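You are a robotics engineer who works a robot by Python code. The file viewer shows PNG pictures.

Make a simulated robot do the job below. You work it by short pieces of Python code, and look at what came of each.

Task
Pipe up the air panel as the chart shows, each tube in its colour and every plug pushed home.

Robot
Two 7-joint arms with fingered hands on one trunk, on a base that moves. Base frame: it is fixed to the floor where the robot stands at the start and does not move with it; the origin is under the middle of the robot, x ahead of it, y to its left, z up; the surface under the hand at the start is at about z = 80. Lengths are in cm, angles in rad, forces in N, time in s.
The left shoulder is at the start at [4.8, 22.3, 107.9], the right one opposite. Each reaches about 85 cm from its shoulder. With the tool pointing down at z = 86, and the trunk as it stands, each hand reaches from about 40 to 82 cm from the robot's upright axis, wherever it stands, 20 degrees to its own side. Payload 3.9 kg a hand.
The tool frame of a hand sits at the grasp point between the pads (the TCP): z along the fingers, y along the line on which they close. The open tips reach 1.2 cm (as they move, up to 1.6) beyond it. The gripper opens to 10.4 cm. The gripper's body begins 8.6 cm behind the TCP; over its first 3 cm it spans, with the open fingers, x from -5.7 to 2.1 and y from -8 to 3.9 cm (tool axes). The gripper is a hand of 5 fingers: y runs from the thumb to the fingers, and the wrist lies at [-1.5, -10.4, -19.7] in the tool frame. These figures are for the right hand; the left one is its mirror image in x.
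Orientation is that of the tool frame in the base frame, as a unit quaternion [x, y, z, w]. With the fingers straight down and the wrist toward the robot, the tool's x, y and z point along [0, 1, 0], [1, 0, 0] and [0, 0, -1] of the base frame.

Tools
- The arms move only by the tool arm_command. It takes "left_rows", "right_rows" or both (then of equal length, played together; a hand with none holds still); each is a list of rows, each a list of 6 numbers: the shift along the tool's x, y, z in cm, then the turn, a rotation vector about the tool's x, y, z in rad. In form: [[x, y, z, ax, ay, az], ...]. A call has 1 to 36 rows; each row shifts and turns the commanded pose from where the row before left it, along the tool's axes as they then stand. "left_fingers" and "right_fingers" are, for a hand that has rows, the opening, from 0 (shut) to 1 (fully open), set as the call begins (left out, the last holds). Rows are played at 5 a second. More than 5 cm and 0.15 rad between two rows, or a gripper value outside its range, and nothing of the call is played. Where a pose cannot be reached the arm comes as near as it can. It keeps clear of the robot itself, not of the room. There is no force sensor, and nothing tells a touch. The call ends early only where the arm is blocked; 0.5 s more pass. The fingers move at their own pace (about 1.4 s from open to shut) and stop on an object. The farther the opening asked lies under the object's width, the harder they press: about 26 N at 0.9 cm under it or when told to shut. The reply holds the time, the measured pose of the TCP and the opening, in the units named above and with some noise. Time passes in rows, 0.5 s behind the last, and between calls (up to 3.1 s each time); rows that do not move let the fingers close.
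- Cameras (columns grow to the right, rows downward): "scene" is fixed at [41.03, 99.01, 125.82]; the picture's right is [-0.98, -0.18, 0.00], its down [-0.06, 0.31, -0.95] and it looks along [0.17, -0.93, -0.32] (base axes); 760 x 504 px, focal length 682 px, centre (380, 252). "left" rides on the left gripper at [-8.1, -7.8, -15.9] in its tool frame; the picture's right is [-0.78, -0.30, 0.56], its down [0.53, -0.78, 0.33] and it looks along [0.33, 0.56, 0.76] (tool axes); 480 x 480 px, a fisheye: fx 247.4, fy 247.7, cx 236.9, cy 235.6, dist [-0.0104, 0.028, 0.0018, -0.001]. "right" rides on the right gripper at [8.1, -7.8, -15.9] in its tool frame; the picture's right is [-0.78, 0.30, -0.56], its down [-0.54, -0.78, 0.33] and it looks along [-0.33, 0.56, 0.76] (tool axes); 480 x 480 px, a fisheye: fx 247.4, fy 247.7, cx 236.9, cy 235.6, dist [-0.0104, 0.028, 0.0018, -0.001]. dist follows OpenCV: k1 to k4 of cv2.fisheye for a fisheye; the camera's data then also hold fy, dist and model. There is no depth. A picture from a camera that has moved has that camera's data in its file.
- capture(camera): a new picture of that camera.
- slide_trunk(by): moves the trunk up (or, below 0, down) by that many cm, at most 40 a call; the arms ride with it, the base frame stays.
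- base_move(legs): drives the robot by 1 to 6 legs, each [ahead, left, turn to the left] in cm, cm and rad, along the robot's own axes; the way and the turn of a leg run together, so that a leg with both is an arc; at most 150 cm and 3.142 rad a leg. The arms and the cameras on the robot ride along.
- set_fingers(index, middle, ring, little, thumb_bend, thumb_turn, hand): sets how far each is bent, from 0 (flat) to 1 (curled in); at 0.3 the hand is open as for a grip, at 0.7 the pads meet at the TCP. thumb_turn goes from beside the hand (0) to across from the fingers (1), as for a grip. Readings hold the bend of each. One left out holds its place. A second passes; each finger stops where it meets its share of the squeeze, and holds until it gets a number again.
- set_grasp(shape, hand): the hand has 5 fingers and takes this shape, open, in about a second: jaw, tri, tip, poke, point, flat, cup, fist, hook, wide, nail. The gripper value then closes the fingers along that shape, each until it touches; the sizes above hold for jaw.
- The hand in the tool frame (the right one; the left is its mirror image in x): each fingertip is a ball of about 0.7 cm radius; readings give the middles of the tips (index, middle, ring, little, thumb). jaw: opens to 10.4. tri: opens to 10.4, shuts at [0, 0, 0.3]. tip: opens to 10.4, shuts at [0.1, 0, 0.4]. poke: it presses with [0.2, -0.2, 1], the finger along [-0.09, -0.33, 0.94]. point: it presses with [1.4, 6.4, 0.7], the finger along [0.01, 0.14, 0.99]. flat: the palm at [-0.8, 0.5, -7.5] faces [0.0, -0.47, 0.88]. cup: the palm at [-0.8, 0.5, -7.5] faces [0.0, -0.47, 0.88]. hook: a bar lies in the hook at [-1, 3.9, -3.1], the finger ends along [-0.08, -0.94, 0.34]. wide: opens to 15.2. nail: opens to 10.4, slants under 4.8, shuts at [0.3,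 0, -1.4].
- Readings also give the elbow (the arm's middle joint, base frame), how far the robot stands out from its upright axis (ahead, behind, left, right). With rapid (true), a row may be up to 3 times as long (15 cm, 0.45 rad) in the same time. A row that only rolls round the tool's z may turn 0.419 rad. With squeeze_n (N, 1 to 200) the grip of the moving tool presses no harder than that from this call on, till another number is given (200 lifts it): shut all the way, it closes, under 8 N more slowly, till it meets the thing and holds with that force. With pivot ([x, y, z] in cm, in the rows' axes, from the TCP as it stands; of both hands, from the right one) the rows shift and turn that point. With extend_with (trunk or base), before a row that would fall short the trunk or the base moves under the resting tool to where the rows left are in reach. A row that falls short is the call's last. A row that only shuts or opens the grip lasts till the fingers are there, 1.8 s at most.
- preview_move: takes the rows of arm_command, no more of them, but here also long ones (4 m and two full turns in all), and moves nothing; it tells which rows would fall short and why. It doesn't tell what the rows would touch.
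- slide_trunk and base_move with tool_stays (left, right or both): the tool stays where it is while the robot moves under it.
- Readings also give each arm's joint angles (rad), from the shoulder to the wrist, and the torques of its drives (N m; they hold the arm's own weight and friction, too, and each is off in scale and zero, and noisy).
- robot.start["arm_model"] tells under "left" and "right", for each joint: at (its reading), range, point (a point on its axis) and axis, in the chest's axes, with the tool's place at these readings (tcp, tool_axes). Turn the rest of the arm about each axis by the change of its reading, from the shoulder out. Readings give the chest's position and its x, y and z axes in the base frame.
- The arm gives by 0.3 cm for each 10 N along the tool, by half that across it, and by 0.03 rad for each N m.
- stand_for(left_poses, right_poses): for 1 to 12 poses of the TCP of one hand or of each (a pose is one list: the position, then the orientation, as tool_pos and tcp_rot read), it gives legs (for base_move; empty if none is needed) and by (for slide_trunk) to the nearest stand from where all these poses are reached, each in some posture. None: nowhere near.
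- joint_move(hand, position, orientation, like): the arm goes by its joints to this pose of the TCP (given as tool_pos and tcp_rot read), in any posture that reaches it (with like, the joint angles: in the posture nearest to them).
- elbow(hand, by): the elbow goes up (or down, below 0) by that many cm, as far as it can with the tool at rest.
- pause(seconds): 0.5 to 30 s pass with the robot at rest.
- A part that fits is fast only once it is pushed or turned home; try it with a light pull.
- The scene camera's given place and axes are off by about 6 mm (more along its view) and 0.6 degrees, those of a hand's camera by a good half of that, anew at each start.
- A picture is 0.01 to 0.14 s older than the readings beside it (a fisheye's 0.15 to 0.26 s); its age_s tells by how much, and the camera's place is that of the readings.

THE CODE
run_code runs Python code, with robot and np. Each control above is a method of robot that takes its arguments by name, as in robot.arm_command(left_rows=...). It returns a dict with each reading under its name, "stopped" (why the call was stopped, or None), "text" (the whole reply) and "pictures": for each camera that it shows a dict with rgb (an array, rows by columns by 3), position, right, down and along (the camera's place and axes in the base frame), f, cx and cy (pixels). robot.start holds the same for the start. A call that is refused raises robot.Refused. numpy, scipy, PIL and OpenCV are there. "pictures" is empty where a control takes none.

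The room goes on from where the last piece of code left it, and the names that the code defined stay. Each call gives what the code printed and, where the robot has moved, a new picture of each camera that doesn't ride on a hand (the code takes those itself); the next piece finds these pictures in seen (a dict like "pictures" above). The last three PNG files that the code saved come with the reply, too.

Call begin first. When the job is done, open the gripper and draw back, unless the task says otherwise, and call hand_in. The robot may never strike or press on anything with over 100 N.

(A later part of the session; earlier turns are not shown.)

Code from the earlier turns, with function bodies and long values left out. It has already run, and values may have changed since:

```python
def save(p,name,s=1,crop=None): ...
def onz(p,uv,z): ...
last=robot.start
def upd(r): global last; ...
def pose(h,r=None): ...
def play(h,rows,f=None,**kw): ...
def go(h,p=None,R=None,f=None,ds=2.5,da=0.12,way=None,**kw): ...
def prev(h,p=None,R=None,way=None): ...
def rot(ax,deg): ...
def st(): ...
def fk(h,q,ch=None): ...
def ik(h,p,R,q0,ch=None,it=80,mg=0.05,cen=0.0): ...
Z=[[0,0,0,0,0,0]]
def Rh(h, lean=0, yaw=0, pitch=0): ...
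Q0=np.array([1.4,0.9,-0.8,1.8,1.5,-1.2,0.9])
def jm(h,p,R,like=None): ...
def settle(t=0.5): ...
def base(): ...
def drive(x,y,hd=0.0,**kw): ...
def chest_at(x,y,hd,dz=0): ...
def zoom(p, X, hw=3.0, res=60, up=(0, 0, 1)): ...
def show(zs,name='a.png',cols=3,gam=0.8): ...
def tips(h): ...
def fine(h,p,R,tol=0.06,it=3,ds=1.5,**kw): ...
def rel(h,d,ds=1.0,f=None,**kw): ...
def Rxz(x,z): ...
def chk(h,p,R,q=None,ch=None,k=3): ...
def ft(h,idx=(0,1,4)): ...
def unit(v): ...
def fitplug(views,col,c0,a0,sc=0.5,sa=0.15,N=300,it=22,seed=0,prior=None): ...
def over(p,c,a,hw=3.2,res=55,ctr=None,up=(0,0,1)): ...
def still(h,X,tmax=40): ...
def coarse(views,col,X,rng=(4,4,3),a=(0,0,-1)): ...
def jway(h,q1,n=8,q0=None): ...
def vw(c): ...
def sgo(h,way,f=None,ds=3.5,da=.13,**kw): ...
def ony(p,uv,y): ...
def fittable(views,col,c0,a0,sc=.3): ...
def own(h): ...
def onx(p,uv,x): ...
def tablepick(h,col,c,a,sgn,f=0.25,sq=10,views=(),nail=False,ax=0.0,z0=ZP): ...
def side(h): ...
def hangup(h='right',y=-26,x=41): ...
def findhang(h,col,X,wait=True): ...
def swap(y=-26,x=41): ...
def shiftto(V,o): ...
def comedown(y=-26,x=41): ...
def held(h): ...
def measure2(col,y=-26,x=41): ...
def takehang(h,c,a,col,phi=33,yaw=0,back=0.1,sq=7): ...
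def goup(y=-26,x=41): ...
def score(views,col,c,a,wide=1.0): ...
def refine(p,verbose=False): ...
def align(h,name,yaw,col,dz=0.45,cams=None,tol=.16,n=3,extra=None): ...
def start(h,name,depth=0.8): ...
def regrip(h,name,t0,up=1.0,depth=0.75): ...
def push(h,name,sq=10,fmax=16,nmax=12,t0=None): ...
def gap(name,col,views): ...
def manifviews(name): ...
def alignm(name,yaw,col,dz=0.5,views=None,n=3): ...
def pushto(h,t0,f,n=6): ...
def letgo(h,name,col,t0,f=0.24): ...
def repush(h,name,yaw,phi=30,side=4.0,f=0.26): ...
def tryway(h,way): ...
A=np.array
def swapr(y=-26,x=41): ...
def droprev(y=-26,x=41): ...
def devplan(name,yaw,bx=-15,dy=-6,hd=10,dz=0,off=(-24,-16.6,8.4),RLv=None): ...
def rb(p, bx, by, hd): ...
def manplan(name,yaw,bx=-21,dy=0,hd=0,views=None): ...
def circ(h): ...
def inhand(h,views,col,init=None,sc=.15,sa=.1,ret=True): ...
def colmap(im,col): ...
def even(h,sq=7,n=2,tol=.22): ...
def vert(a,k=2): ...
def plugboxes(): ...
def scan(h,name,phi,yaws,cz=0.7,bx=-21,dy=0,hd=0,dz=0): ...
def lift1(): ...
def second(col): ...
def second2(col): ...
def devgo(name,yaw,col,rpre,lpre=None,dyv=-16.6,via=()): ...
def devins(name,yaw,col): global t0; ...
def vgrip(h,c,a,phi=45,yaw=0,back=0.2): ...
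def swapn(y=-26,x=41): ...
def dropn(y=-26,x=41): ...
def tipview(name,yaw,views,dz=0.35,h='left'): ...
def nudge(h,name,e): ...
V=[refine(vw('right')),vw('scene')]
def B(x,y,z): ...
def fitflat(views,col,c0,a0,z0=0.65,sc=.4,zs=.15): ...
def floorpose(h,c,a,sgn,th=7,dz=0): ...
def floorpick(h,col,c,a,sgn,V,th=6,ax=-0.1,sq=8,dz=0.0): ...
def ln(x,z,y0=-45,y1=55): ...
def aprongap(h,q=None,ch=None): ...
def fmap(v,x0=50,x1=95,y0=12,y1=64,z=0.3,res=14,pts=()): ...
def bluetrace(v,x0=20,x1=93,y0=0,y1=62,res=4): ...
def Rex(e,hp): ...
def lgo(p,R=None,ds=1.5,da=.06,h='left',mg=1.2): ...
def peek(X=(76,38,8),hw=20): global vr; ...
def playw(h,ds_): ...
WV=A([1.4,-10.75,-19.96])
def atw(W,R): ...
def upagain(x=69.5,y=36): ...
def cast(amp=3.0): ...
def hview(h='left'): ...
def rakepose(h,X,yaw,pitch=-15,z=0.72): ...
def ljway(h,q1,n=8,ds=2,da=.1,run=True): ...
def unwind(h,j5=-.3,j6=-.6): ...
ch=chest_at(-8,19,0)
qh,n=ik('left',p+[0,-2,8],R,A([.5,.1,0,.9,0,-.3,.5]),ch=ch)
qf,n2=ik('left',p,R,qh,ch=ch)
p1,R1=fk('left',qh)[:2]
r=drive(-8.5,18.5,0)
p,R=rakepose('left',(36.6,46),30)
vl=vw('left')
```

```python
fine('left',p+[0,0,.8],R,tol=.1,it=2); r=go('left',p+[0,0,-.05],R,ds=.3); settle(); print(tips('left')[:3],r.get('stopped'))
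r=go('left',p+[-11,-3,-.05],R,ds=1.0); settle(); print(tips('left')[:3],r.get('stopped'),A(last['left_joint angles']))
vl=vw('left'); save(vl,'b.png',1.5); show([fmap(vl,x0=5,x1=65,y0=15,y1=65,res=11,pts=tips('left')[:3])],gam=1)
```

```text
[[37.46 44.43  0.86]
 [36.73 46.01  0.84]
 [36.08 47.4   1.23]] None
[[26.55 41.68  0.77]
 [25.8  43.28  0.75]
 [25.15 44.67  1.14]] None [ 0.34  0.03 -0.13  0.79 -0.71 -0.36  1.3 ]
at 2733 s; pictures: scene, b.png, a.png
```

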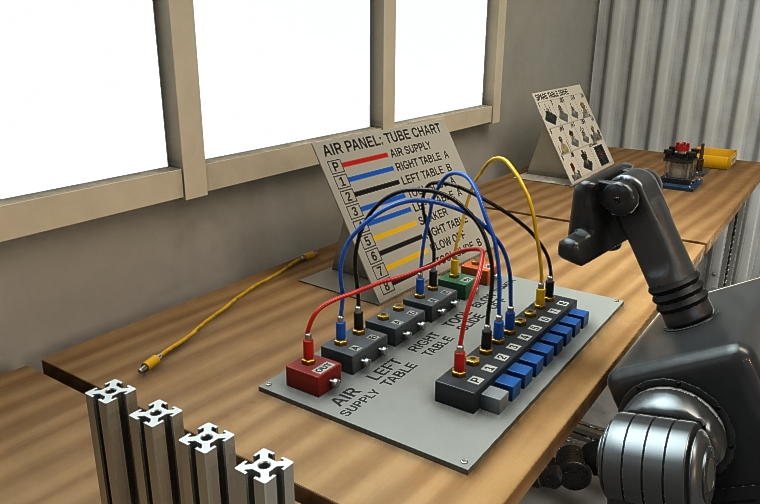

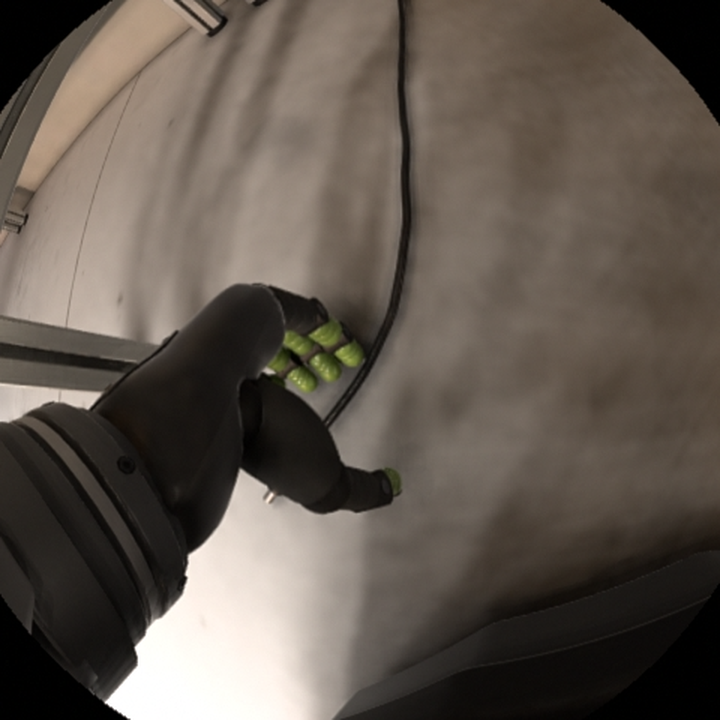

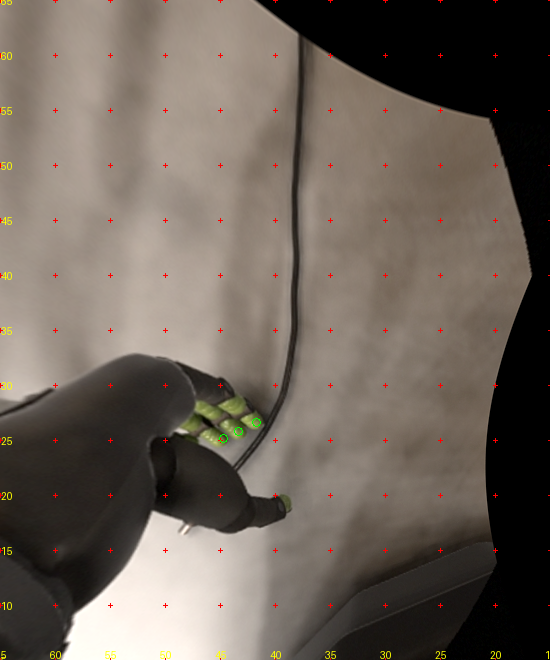

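```python
rel('left',[0,0,9],2); drive(-10,12.5,0); upd(robot.set_grasp(shape='nail',hand='left')); play('left',Z,0.22)
a=unit([-.8,.6,0]); p,R=floorpose('left',A([18.5,47,0]),a,+1,6)
print(lgo(p+[1,-1,10],R,ds=2,da=.1)); settle(); v1=vw('left'); v1['occ']=[]; print(A(last['left_joint angles']),base())
c0,q=coarse([v1],'black',A([18.5,47,.65]),rng=(3,3,0),a=a); c,a,sc=fitflat([v1],'black',c0,a,zs=.03); print(c0,q,c,a,sc)
show([over(v1,c,a,hw=6,res=35,up=(1,0,0))],gam=.6); p,R=floorpose('left',c,a,+1,6); print(p+R@WV-np.r_[base()[:2],0],prev('left',p,R)[:50],[x for x in chk('left',p,R,k=40) if x[1] not in ('table','floor','chart')][0])
```

```text
(8.3, None)
[ 0.09  0.21 -0.15  1.27 -0.62 -0.66  1.64] [-10.3   12.73   0.01]
[18.75 46.5   0.65] 1.0 [18.67 46.51  0.65] [-0.78  0.63  0.  ] [0.7]
[22.21 27.99 20.4 ] every row is in reach
left fingertips at the last  (4.4, 'legL', 'palm')
at 2741 s; pictures: scene, a.png
```

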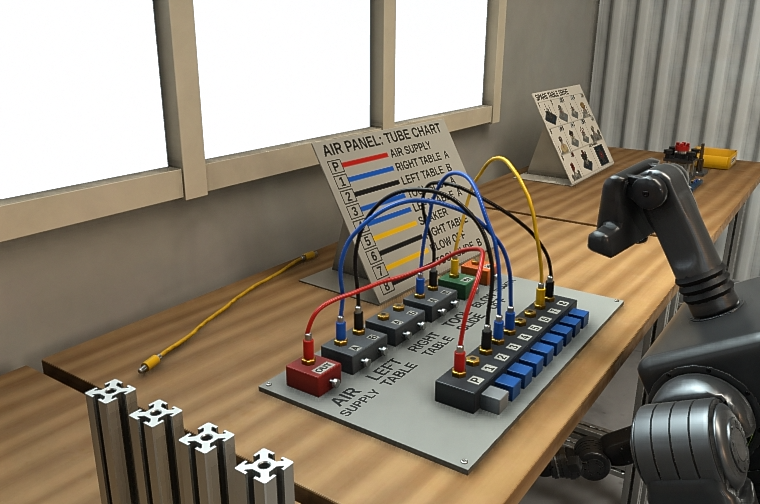

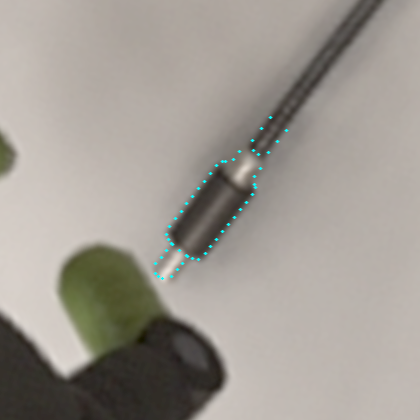

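```python
zs=floorpick('left','black',c,a,+1,[v1]); show(zs,gam=.6); held('left')
go('left',B(33,31,3),pose('left')[1],ds=1.2)
drive(-32,2,0); print(held('left')); drive(-58,-14,0); print(held('left'))
go('left',B(33,29,3),Rh('left',0,5,-6),ds=1.2,da=.06); drive(-58,8,0); print(held('left'))
p,R=pose('left'); go('left',B(30.5,27.5,0.0),R,ds=.8); play('left',Z,0.3); rel('left',[2,0,12],2); settle(); vl=vw('left'); save(vl,'b.png',1.5); print(base())
```

```text
[18.62 46.49  0.63] [-0.77  0.63 -0.  ] [0.66 0.38]
None [-0.07 -0.19  0.06] [[19.77 47.58  0.72]
 [17.43 44.78  1.2 ]] [ 0.54  0.13 -0.4   0.25 -1.5  -0.4   2.75]
held 0.83 [-0.23  1.06 -1.4   0.88 -0.18 -5.87 -0.37 -1.23 -1.41]
2.21
2.21
2.43
[-58.     8.29   0.01]
at 2771 s; pictures: scene, a.png, b.png
```

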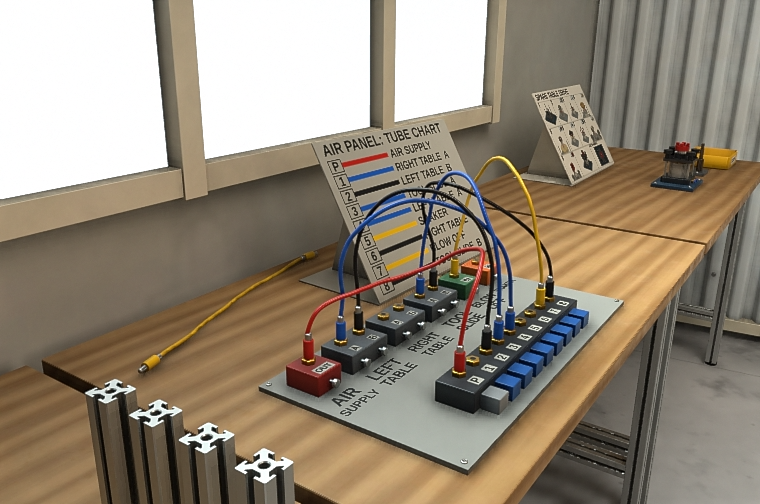

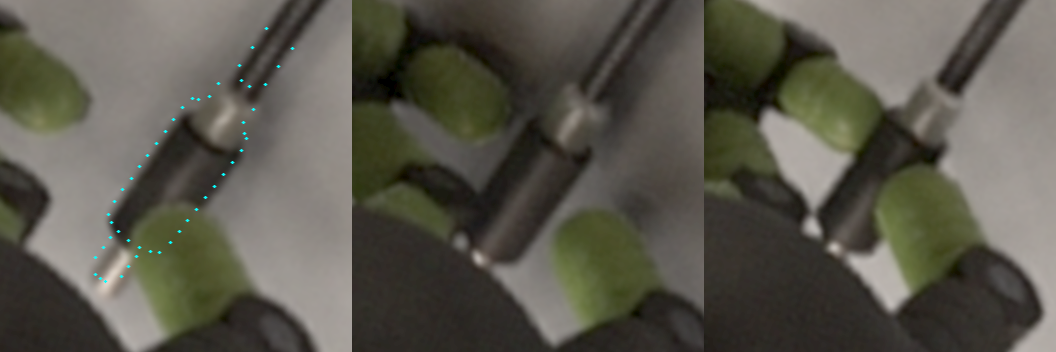

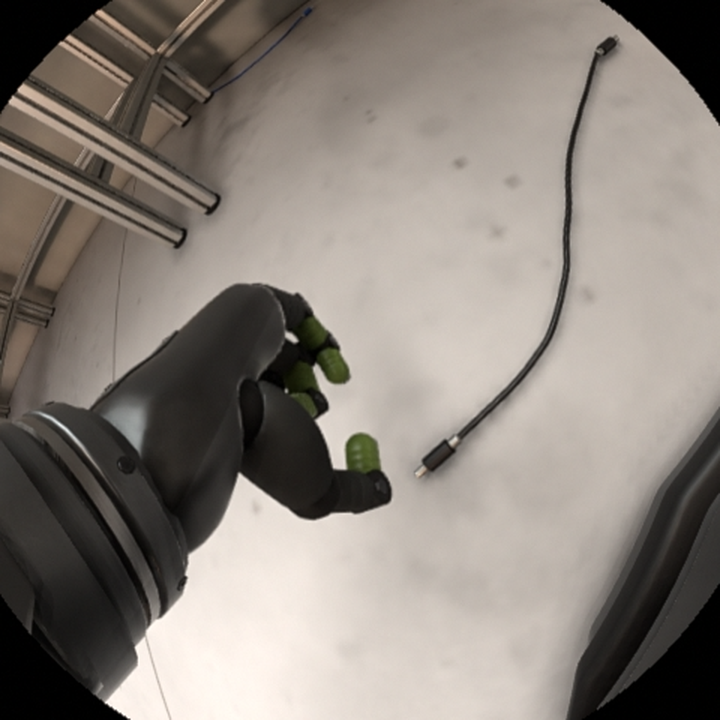

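```python
a=unit(onz(vl,A((418,475))/1.5,.65)-onz(vl,A((455,440))/1.5,.65)); c=onz(vl,A((438,456))/1.5,.65); vl['occ']=[]
c,a,sc=fitflat([vl],'black',c,a,zs=.03); print(c,a,sc)
hd=np.degrees(np.arctan2(a[1],a[0]))-90; bb=c-rot('z',hd)@A([30.4,-27.3,0]); print(bb,hd)
go('left',B(45,30,40),Rh('left',30,0,25),ds=3.5,da=.13)
drive(-66,8,0); drive(bb[0]-2,bb[1],hd); drive(bb[0],bb[1],hd); print(base())
upd(robot.set_grasp(shape='nail',hand='right')); play('right',Z,0.22)
p,R=floorpose('right',c,a,+1,6); q1,n=ik('right',p+rot('z',hd)@A([2,-1,12]),R,A([0.3,.2,0,.9,0,-.3,0]),cen=.2); print(q1,n)
r=jm('right',*fk('right',q1)[:2],like=q1); print(r.get('stopped')); st(); settle(); v1=vw('right'); v1['occ']=[]
c,a,sc=fitflat([v1],'black',c,a,zs=.03); print(c,a,sc); show([over(v1,c,a,hw=6,res=35,up=(1,0,0))],gam=.6)
p,R=floorpose('right',c,a,+1,6); print(rot('z',-hd)@(p+R@(WV*[-1,1,1])-np.r_[base()[:2],0]),prev('right',p,R)[:50])
```

```text
[-27.92  36.34   0.65] [-0.31  0.95  0.  ] [0.79]
[-65.26  52.92   0.65] 17.976791288170176
[-65.63  53.09   0.32]
[ 0.05  0.28 -0.12  1.34  0.13 -0.3   0.19] 1.0687237387524816e-08
None
left [-32.13  95.85  40.  ] x [-0.27  0.82 -0.5 ] y [0.79 0.49 0.36] z [ 0.54 -0.3  -0.78] w 3.08 q [-0.22  0.78  0.04  2.   -0.5  -0.04  1.72] elb [-78.81  95.96  64.32]
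right [-25.62  35.84  11.41] x [-0.31  0.95 -0.  ] y [ 0.95  0.31 -0.11] z [-0.1  -0.03 -0.99] w 2.29 q [ 0.05  0.28 -0.12  1.35  0.11 -0.31  0.2 ] elb [-53.    24.1   53.73]
base [-65.63  53.09] 18.4 trunk [-0.1, 39.1] t 2785.5
[-27.86  36.22   0.65] [-0.32  0.95 -0.  ] [0.74]
[ 21.97 -29.42  20.4 ] every row is in reach
right fingertips at the last
at 2786 s; pictures: scene, a.png
```

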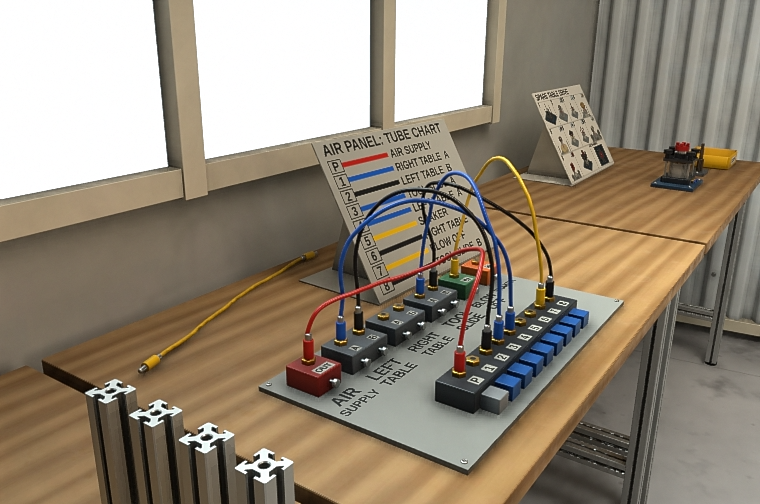

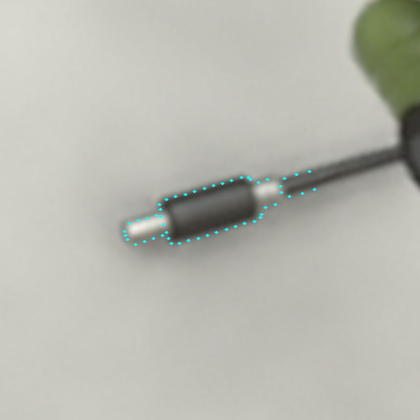

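```python
zs=floorpick('right','black',c,a,+1,[v1]); show(zs,gam=.6); held('right')
def RB(h,lean=0,yaw=0,pitch=0): return rot('z',np.degrees(base()[2]))@Rh(h,lean,yaw,pitch)
for w in [(B(37,-29,14),RB('right',18,0,5)),(B(46,-29,30),RB('right',45,0,25)),(B(53,-27,45),RB('right',72,0,48)),(B(60,-23,58),RB('right',88,0,62))]:
    go('right',*w,ds=1.8,da=.07); print(held('right'),end=' ')
drive(-70,30,0); print(held('right'))
way=[(B(66,-18,85),Rh('right',88,5,55)),(B(66,-8,110),Rh('right',85,0,35)),(B(63,0,124),Rh('right',82,-10,25))]
tryway('right',way)
```

```text
[-27.82  36.18   0.67] [-0.31  0.95 -0.  ] [0.72 0.4 ]
None [0.1  0.01 0.1 ] [[-25.87  36.72   0.76]
 [-29.5   35.51   1.21]] [ 0.55  0.15 -0.38  0.19  0.21  0.36  0.2 ]
held 0.77 [ 0.41  1.   -1.22 -0.86 -0.36 -5.97  0.3  -1.33 -1.52]
2.33 2.33 off by 0.40 cm 0.004 rad
2.24 2.24 2.22
[-3.44 11.28 85.  ] [ 2.92  1.11 -2.52  2.27  2.81  0.88  0.52] x [-0.    0.03  1.  ] err 2.88 margin 0.05
[ -3.4   21.28 110.  ] [ 2.92  0.8  -2.12  1.73  2.81  0.29  0.75] x [-0.    0.09  1.  ] err 6.31 margin 0.05
[ -6.36  29.29 124.  ] [ 2.91  0.4  -1.29  1.35  1.16 -1.17  2.28] x [0.02 0.14 0.99] err 0.00 margin 0.05
(21.7, 'table', 'iDIP', [-3.4, 11.3, 85.0]) right hand would fall short: row 1, 2, 3 (row 1: joint 5 at its end (1 is at the shoulder); short by 8.9 cm and 0.07 rad; another posture of the arm reaches the last pose; with extend_with the robot l
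at 2812 s; pictures: scene, a.png
```

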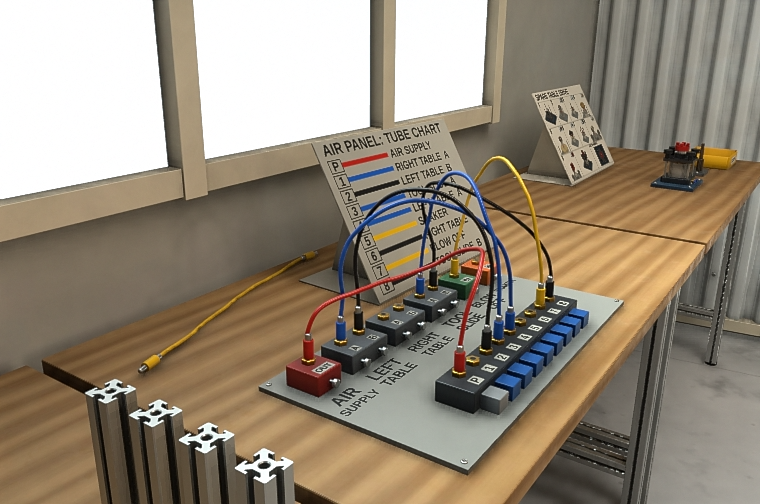

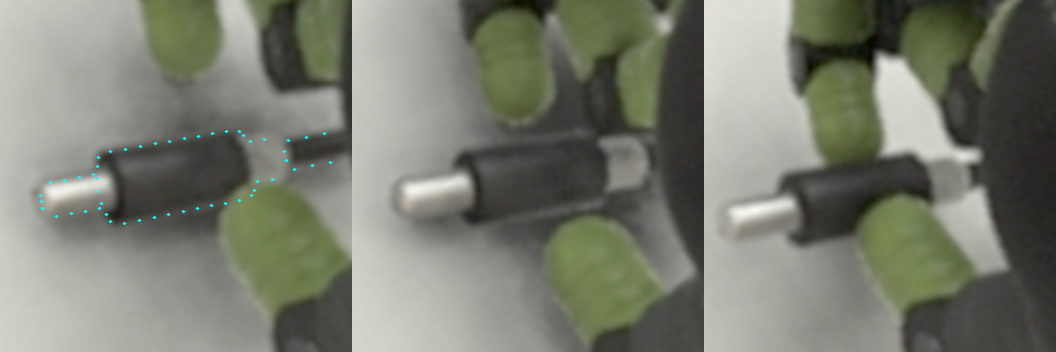

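```python
st()
for way in ([(B(62,-23,60),Rh('right',88,0,62)),(B(68,-22,75),Rh('right',90,0,62)),(B(72,-22,95),Rh('right',90,0,62)),(B(68,-10,118),Rh('right',88,0,45))],):
    tryway('right',way)
```

```text
left [-24.24  59.99  39.99] x [ 0.    0.87 -0.5 ] y [0.91 0.21 0.36] z [ 0.42 -0.46 -0.79] w 3.08 q [-0.23  0.78  0.04  2.   -0.5  -0.04  1.72] elb [-68.42  75.21  64.74]
right [-9.87  6.94 57.91] x [0.01 0.03 1.  ] y [ 0.47 -0.88  0.03] z [ 0.89  0.47 -0.02] w 0.82 q [ 0.28  0.36 -0.23  2.13  2.18  0.57 -0.42] elb [-60.39  -3.7   52.24]
base [-69.36  29.59] -0.3 trunk [0.0, 39.1] t 2812.3
[-7.47  6.3  60.  ] [ 0.38  0.42 -0.24  2.11  2.31  0.62 -0.48] x [-0.    0.03  1.  ] err 0.00 margin 0.40
[-1.46  7.27 75.  ] [ 0.87  0.52 -0.34  2.21  2.81  1.04 -0.78] x [0. 0. 1.] err 0.00 margin 0.05
[ 2.54  7.25 95.  ] [ 1.5  -0.35  0.23  2.04  2.81  1.31 -1.89] x [0. 0. 1.] err 0.44 margin 0.05
[ -1.41  19.27 118.  ] [ 2.22 -0.35  0.17  1.56  2.81  1.65 -1.76] x [0.   0.03 1.  ] err 0.66 margin 0.05
(18.3, 'table', 'iDIP', [0.5, 7.3, 85.0]) right hand would fall short: row 3, 4 (row 3: joint 5 at its end (1 is at the shoulder); short by 17.5 cm and 0.0 rad; another posture of the arm reaches the last pose; with extend_with the robot look
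at 2816 s; pictures: scene
```

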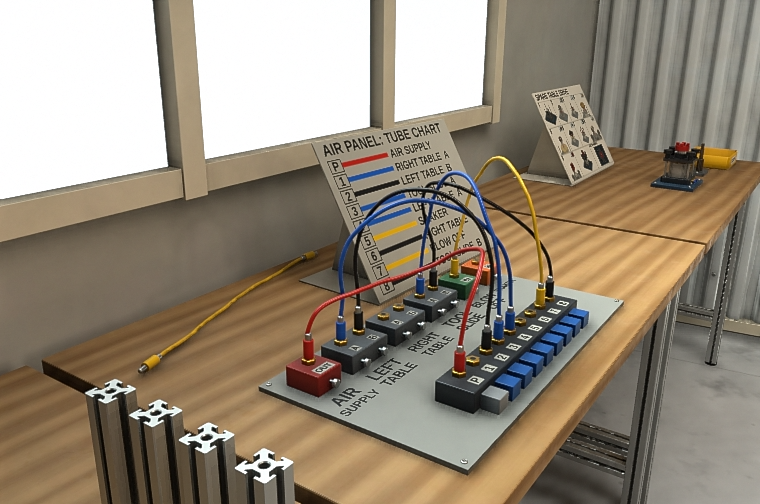

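```python
q=A(last['right_joint angles'])
def tilt(q,h='right'): R=fk(h,q)[1]; return round(float(np.degrees(np.arccos(abs(R[2,0])))),0)
best=None
for j5 in np.arange(1.2,2.2,.1):
    for dj in np.arange(-.3,.31,.1):
        qa=q.copy(); qa[4]=j5; qa[6]=q[6]+q[4]-j5+dj; qa[5]=.4; qb=qa.copy(); qb[5]=-.6; t=max(tilt(qa),tilt(qb))
        if best is None or t<best[0]: best=(t,qa,qb)
print(best); t,qa,qb=best
go('right',way=jway('right',qa,4),ds=1.5,da=.06); print(A(last['right_joint angles']),held('right'))
qb=A(last['right_joint angles']); qb[5]=-.6
go('right',way=jway('right',qb,10),ds=2,da=.08); print(A(last['right_joint angles']),held('right')); st()
```

```text
(13.0, array([ 0.28,  0.36, -0.23,  2.13,  1.8 ,  0.4 ,  0.06]), array([ 0.28,  0.36, -0.23,  2.13,  1.8 , -0.6 ,  0.06]))
[ 0.25  0.22 -0.14  2.14  1.84  0.27 -0.07] 2.23
[ 0.26  0.3  -0.2   2.15  1.92 -0.52 -0.12] 2.23
left [-24.25  60.02  39.97] x [ 0.    0.86 -0.5 ] y [0.91 0.21 0.36] z [ 0.42 -0.46 -0.79] w 3.08 q [-0.23  0.78  0.04  2.   -0.5  -0.04  1.72] elb [-68.42  75.21  64.74]
right [-21.81  25.69  63.08] x [-0.26 -0.11  0.96] y [ 0.96 -0.09  0.25] z [0.06 0.99 0.13] w 0.69 q [ 0.26  0.3  -0.2   2.15  1.92 -0.52 -0.12] elb [-61.45  -1.71  51.69]
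base [-69.36  29.59] -0.3 trunk [0.0, 39.1] t 2825.2
at 2825 s; pictures: scene
```

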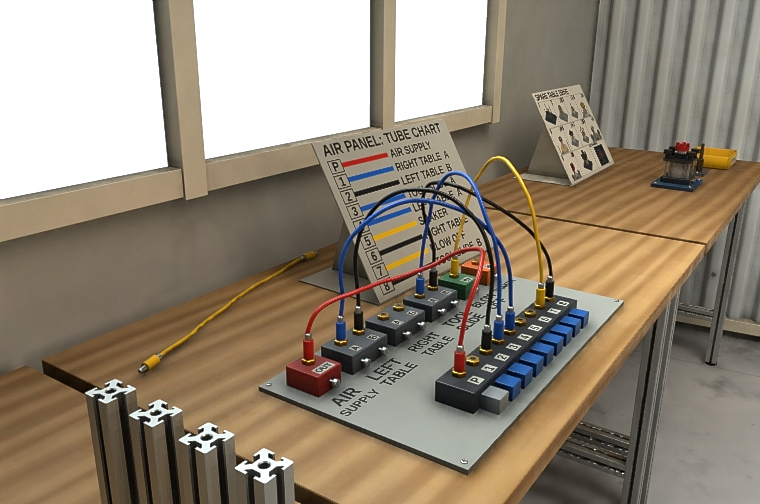

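```python
way=[(B(58,-4,72),Rh('right',88,-5,15)),(B(64,-2,95),Rh('right',88,-10,20)),(B(62,0,121),Rh('right',86,-15,20))]
tryway('right',way)
for w in way: sgo('right',w,ds=2,da=.07); print(held('right'))
upd(robot.set_grasp(shape='tri',hand='left')); play('left',Z,0.36,squeeze_n=7)
def Rup(h,el=55,yaw=0):
    s=1 if h=='right' else -1; e=np.radians(el)
    return rot('z',yaw)@Rxz(s*A([-np.sin(e),0,np.cos(e)]),[np.cos(e),0,np.sin(e)])
X=pose('right')[0]+[0,0,-51]
for yw in (-70,-50,-30):
    R=Rup('left',55,yw)
    for q0 in (Q0,A([.3,0,0,2.2,0,.5,1.4])):
        q,n=ik('left',X,R,q0,cen=.3); print(yw,R[:,1],q,round(n,3),fk('left',q)[2][3])
```

```text
[-11.38  25.32  72.  ] [ 0.63  0.04 -0.13  2.32  0.59 -0.92  1.21] x [0.   0.03 1.  ] err 0.00 margin 0.20
[-5.37 27.29 95.  ] [ 1.43 -0.2  -0.16  2.17  0.15 -1.52  1.53] x [0.01 0.03 1.  ] err 0.00 margin 0.20
[ -7.36  29.3  121.  ] [ 2.3  -0.27 -0.06  1.54  0.07 -1.76  1.63] x [0.02 0.07 1.  ] err 0.00 margin 0.13
(25.2, 'table', 'iDIP', [-7.4, 26.6, 87.3]) every row is in reach
right fingertips at the last pose, as now bent (base frame): [[5.2, 28.4, 121.7], [0.6, 27.1, 120.7], [-0.1, 26.8, 119.2], [-0.6, 26.6, 118.0], [3.9, 30.2, 121.6]]
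off by 0.42 cm 0.003 rad
2.27
2.24
2.22
-70 [0.94 0.34 0.  ] [ 0.58 -0.35 -0.15  1.55  2.61 -0.64 -0.61] 0.0 [-50.52  40.64  52.5 ]
-70 [0.94 0.34 0.  ] [ 0.87  0.2  -0.85  1.55  0.94  0.8   1.51] 0.0 [-41.79  57.07  52.9 ]
-50 [0.77 0.64 0.  ] [ 0.82  0.03 -0.79  1.49  0.98  0.97  1.15] 0.0 [-43.4   51.76  51.93]
-50 [0.77 0.64 0.  ] [ 0.82  0.03 -0.8   1.49  0.99  0.97  1.15] 0.0 [-43.3   51.86  51.96]
-30 [0.5  0.87 0.  ] [ 0.86 -0.1  -0.81  1.35  1.01  1.25  0.89] 0.0 [-42.31  47.33  52.73]
-30 [0.5  0.87 0.  ] [ 0.86 -0.1  -0.81  1.35  1.01  1.26  0.89] 0.0 [-42.23  47.4   52.75]
at 2839 s; pictures: scene
```

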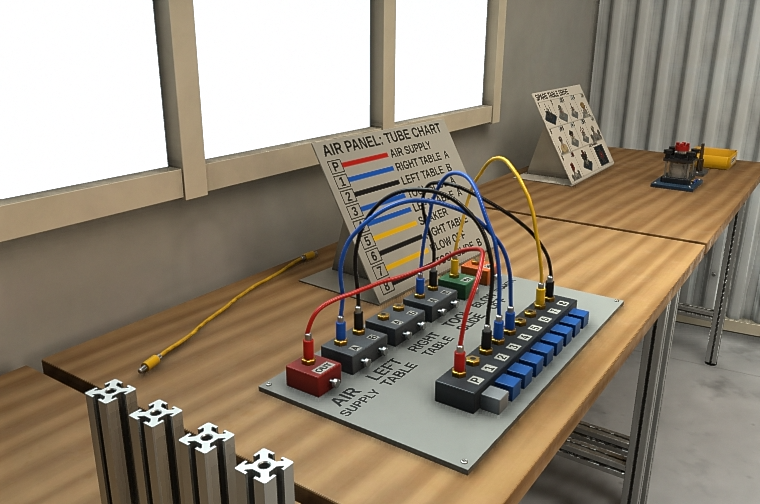

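```python
R=Rup('left',55,-60); p=X+[-6,14,-10]; q1,n=ik('left',p,R,A([.8,.1,-.8,1.6,.95,.85,1.3])); print(q1,n)
r=jm('left',p,R,like=q1); print(r.get('stopped'),A(last['left_joint angles']))
sgo('left',(X+[-4,7,-5],Rup('left',45,-75)),ds=2); print(still('left',X)); V=[vw('left')]
sgo('left',(X+[-7,2,-5],Rup('left',45,-25)),ds=2); settle(); V.append(vw('left'))
c0,q=coarse(V,'black',X); print(c0,q,X); show([zoom(v,X,8,25) for v in V],gam=.6); save(V[-1],'b.png',1.5)
```

```text
[ 0.63  0.45 -0.8   1.53  0.89  1.13  1.64] 0.00019450526504636448
Traceback (most recent call last):
  File "code233", line 2, in <module>
    r=jm('left',p,R,like=q1); print(r.get('stopped'),A(last['left_joint angles']))
  File "code10", line 6, in jm
    r=upd(robot.joint_move(hand=h,position=[float(v) for v in toB(p)],orientation=[float(v) for v in Rot.from_matrix(RT@R).as_quat()],like=[float(v) for v in like]))
          ~~~~~~~~~~~~~~~~^^^^^^^^^^^^^^^^^^^^^^^^^^^^^^^^^^^^^^^^^^^^^^^^^^^^^^^^^^^^^^^^^^^^^^^^^^^^^^^^^^^^^^^^^^^^^^^^^^^^^^^^^^^^^^^^^^^^^^^^^^^^^^^^^^^^^^^^^^
Refused: it found no way there; nothing moved
at 2839 s; pictures: scene
```

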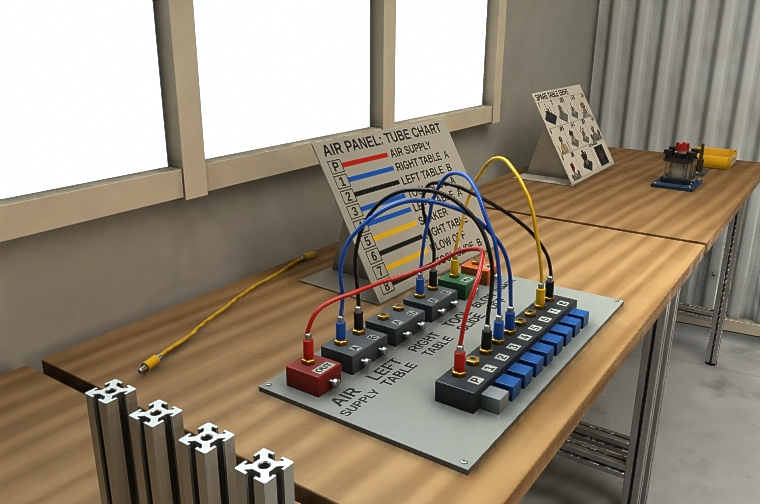

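```python
qa=A(last['left_joint angles']); qa[5]=.6
w=jway('left',qa,4)+jway('left',q1,10,q0=qa); print([x[0].round(0).tolist() for x in w],X)
sgo('left',w,ds=3,da=.12); print(A(last['left_joint angles']),held('right'))
sgo('left',(X+[-4,7,-5],Rup('left',45,-75)),ds=2); print(still('left',X)); V=[vw('left')]
sgo('left',(X+[-7,2,-5],Rup('left',45,-25)),ds=2); settle(); V.append(vw('left'))
c0,q=coarse(V,'black',X); print(c0,q,X); show([zoom(v,X,8,25) for v in V],gam=.6); save(V[-1],'b.png',1.5)
```

```text
[[-25.0, 57.0, 42.0], [-26.0, 54.0, 43.0], [-28.0, 52.0, 45.0], [-30.0, 50.0, 47.0], [-29.0, 48.0, 49.0], [-28.0, 47.0, 51.0], [-26.0, 46.0, 52.0], [-25.0, 45.0, 54.0], [-23.0, 44.0, 56.0], [-21.0, 44.0, 57.0], [-19.0, 44.0, 58.0], [-17.0, 44.0, 59.0], [-15.0, 44.0, 60.0], [-13.0, 43.0, 60.0]] [-7.43 29.41 70.12]
[ 0.43  0.14 -0.31  1.56  0.28  0.89  2.05] 2.23
(2, 0.036)
[-7.43 27.16 71.37] 1.0 [-7.43 29.41 70.12]
at 2853 s; pictures: scene, a.png, b.png
```

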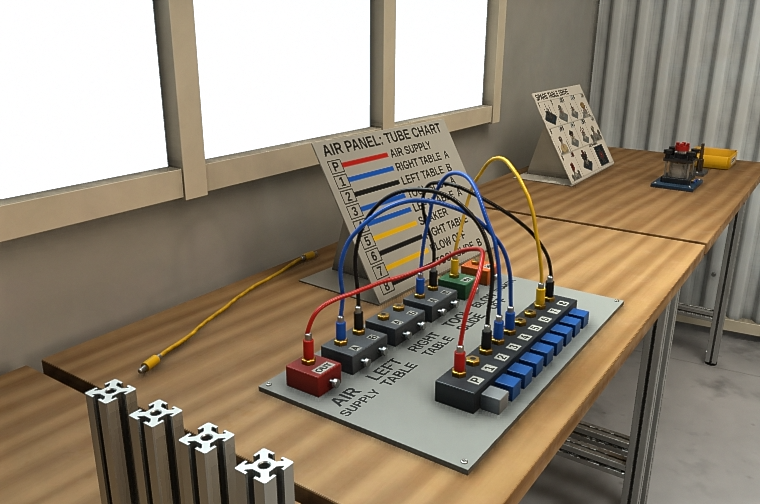

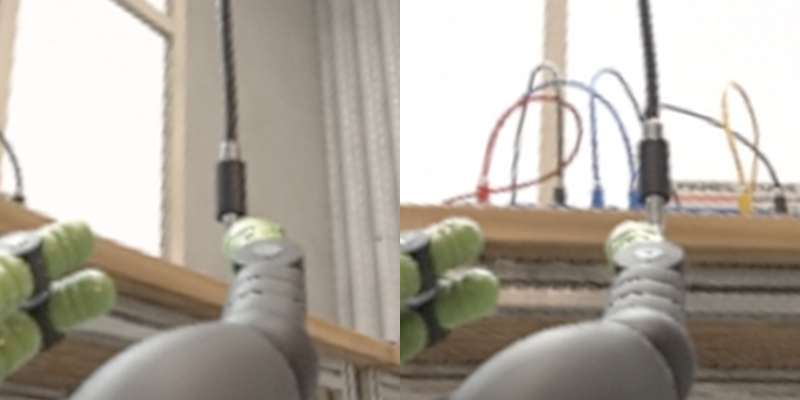

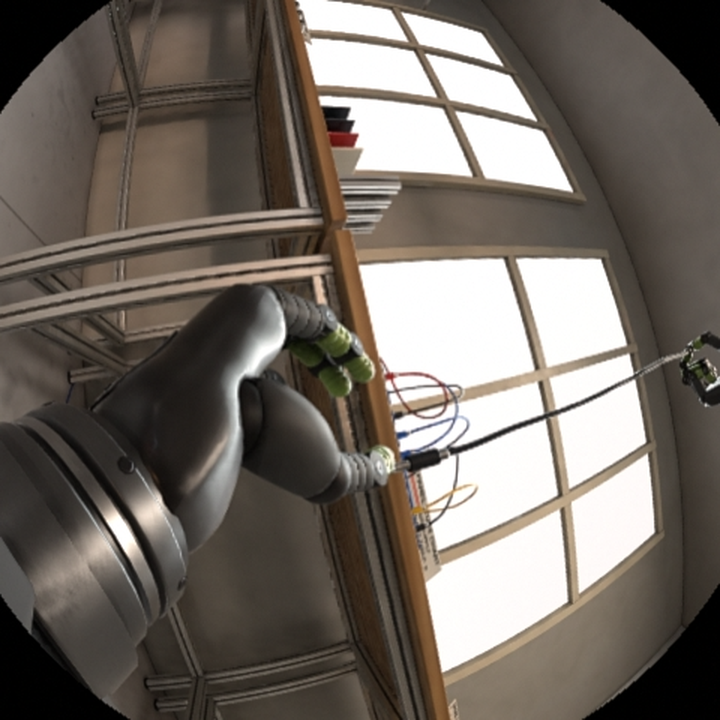

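```python
R=Rup('left',76,-55); up=A([0,0,1.])
def cagepose(c,R,hh=1.9): return c+hh*up-R@[0.05,-.1,.38]
sgo('left',(cagepose(c0,R)+[-1,0,-7.5],R),ds=1.5); settle(); V.append(vw('left'))
c,a,sc=fitplug(V,'black',c0,[0,0,-1],.3,.08); print(c,a,sc); zs=[over(v,c,a) for v in V]
go('left',cagepose(c,R)+[0,0,-5],R,ds=1); go('left',cagepose(c,R),R,ds=.8); settle(1.5); v=vw('left')
d=unit(c-v['position']); c0_=c.copy()
pr_=lambda cc_,aa:0.02*(((cc_-c0_)@d)/.15)**2+0.01*((aa-a)**2).sum(1)/.1**2
c1,a1,s=fitplug([v],'black',c,a,.3,.05,it=12,prior=pr_); print(c1-c,s,A(last['left_joint angles'])); zs.append(over(v,c1,a1,hw=4.4,res=40)); show(zs,cols=4,gam=.6)
```

```text
[-7.41 27.2  71.42] [-0.01  0.01 -1.  ] [0.63 0.65 0.35]
[-0.15 -0.11  0.22] [0.43] [ 1.28  0.03 -1.33  1.23  1.4   1.59  1.35]
at 2860 s; pictures: scene, a.png
```

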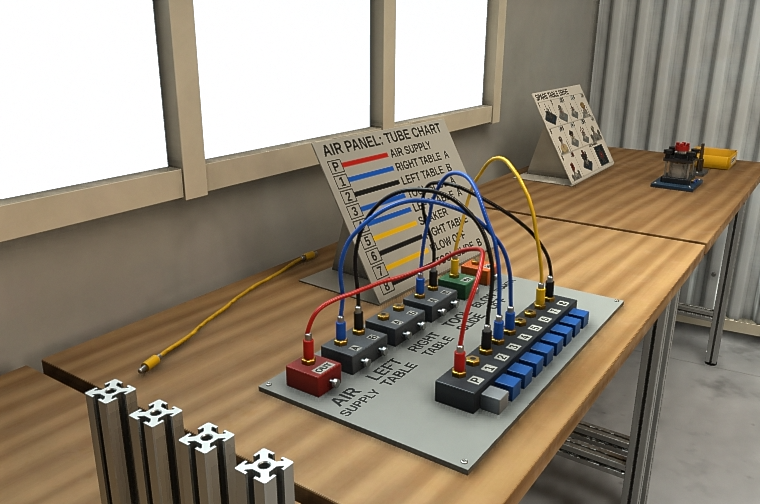

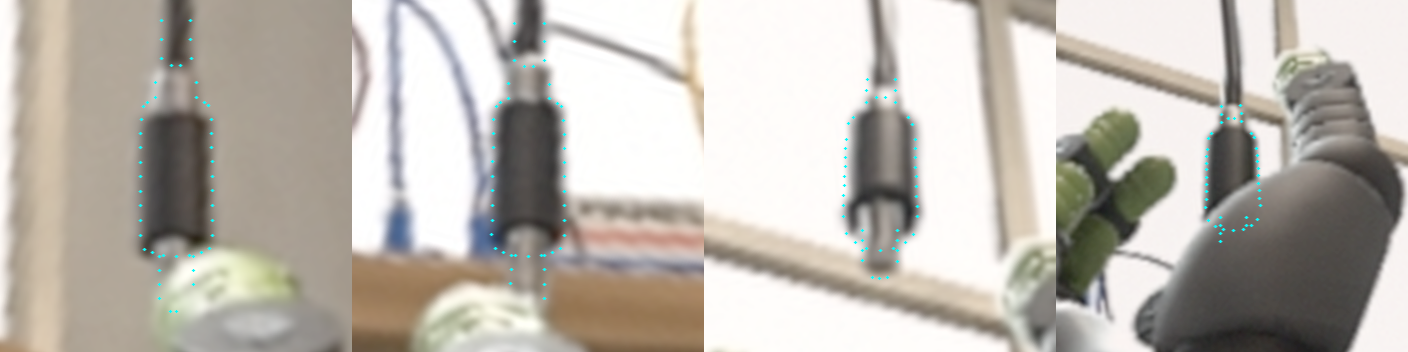

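```python
rel('left',(c1-c)*.8+[0,0,.1],.3); play('left',Z,0.0,squeeze_n=5); settle(1); print(ft('left'),last['left_width'],circ('left'))
v=vw('left'); p,R=pose('left'); z1=zoom(v,p,4,45)
vr=vw('right'); z2=zoom(vr,p,4,45); show([z1,z2],gam=.6)
```

```text
[-0.78  0.24  0.4   0.85  0.74  0.5  -0.11 -1.    0.36] 0.02 (array([ 0.2 , -0.03,  0.42]), np.float64(1.0133786435238068))
at 2864 s; pictures: scene, a.png
```

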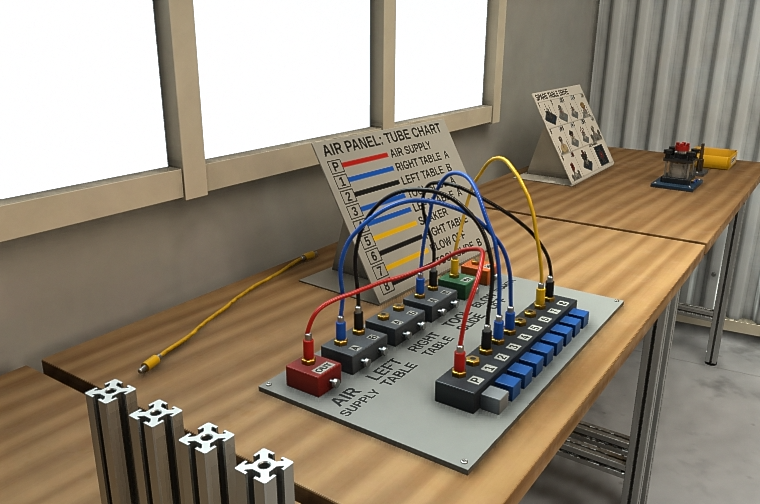

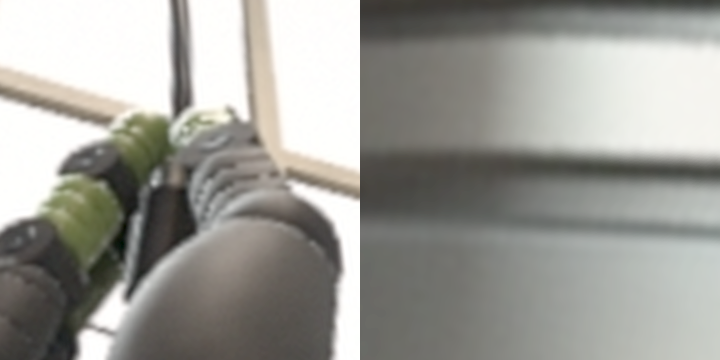

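```python
print(last['left_bend']); even('left',sq=5,n=4,tol=.15); print(circ('left'),last['left_bend'])
v=vw('left'); p,R=pose('left'); show([zoom(v,p,4,45)],gam=.6)
```

```text
[0.71, 0.69, 1.0, 1.0, 0.69, 1.0]
 even [-0.78  0.24  0.4   0.85  0.74  0.5  -0.11 -1.    0.36]
 even [-0.91  0.61  0.45  0.92  0.07  0.43 -0.04 -0.98  0.32]
 even [-0.8   0.27  0.43  0.73  0.71  0.39  0.03 -0.96  0.27]
 even [-0.95  0.1   0.42  0.73  0.63  0.48  0.02 -1.08  0.32]
 even [-0.98  0.51  0.5   0.9   0.23  0.4   0.08 -0.78  0.28]
(array([-0.07,  0.18,  0.39]), np.float64(0.9698980148272325)) [0.68, 0.71, 1.0, 1.0, 0.7, 1.0]
at 2888 s; pictures: scene, a.png
```

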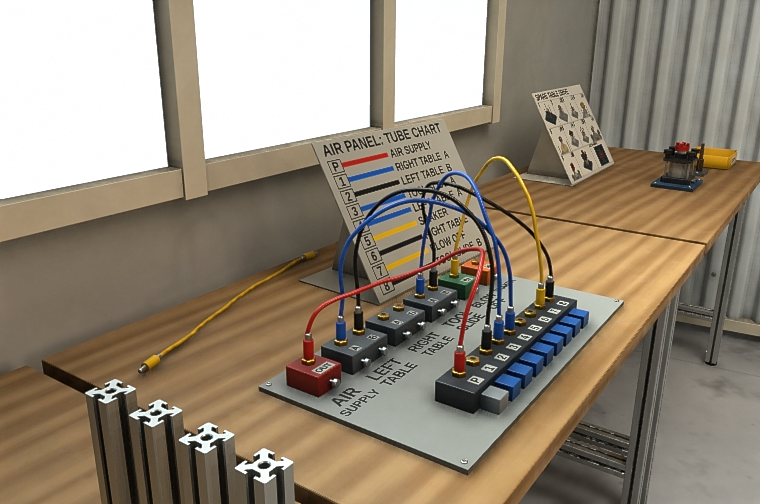

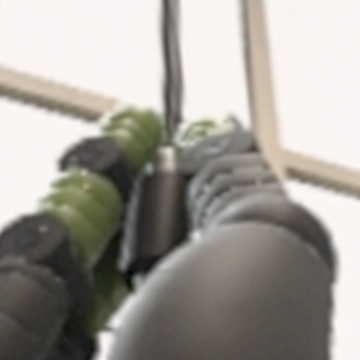

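```python
play('left',Z,0.15,squeeze_n=10); settle(1); print(ft('left'))
play('left',Z,0.02); settle(1); print(ft('left'),last['left_width'],circ('left'),last['left_bend'])
v=vw('left'); p,R=pose('left'); show([zoom(v,p,4,45)],gam=.6)
```

```text
[-0.79  1.45  0.33  0.75  1.49  0.42  0.04 -1.64  0.31]
[-0.89  0.67  0.34  0.96  0.56  0.36  0.03 -0.95  0.31] 0.21 (array([0.  , 0.11, 0.34]), np.float64(1.0572182285639296)) [0.7, 0.7, 1.0, 1.0, 0.68, 1.0]
at 2892 s; pictures: scene, a.png
```

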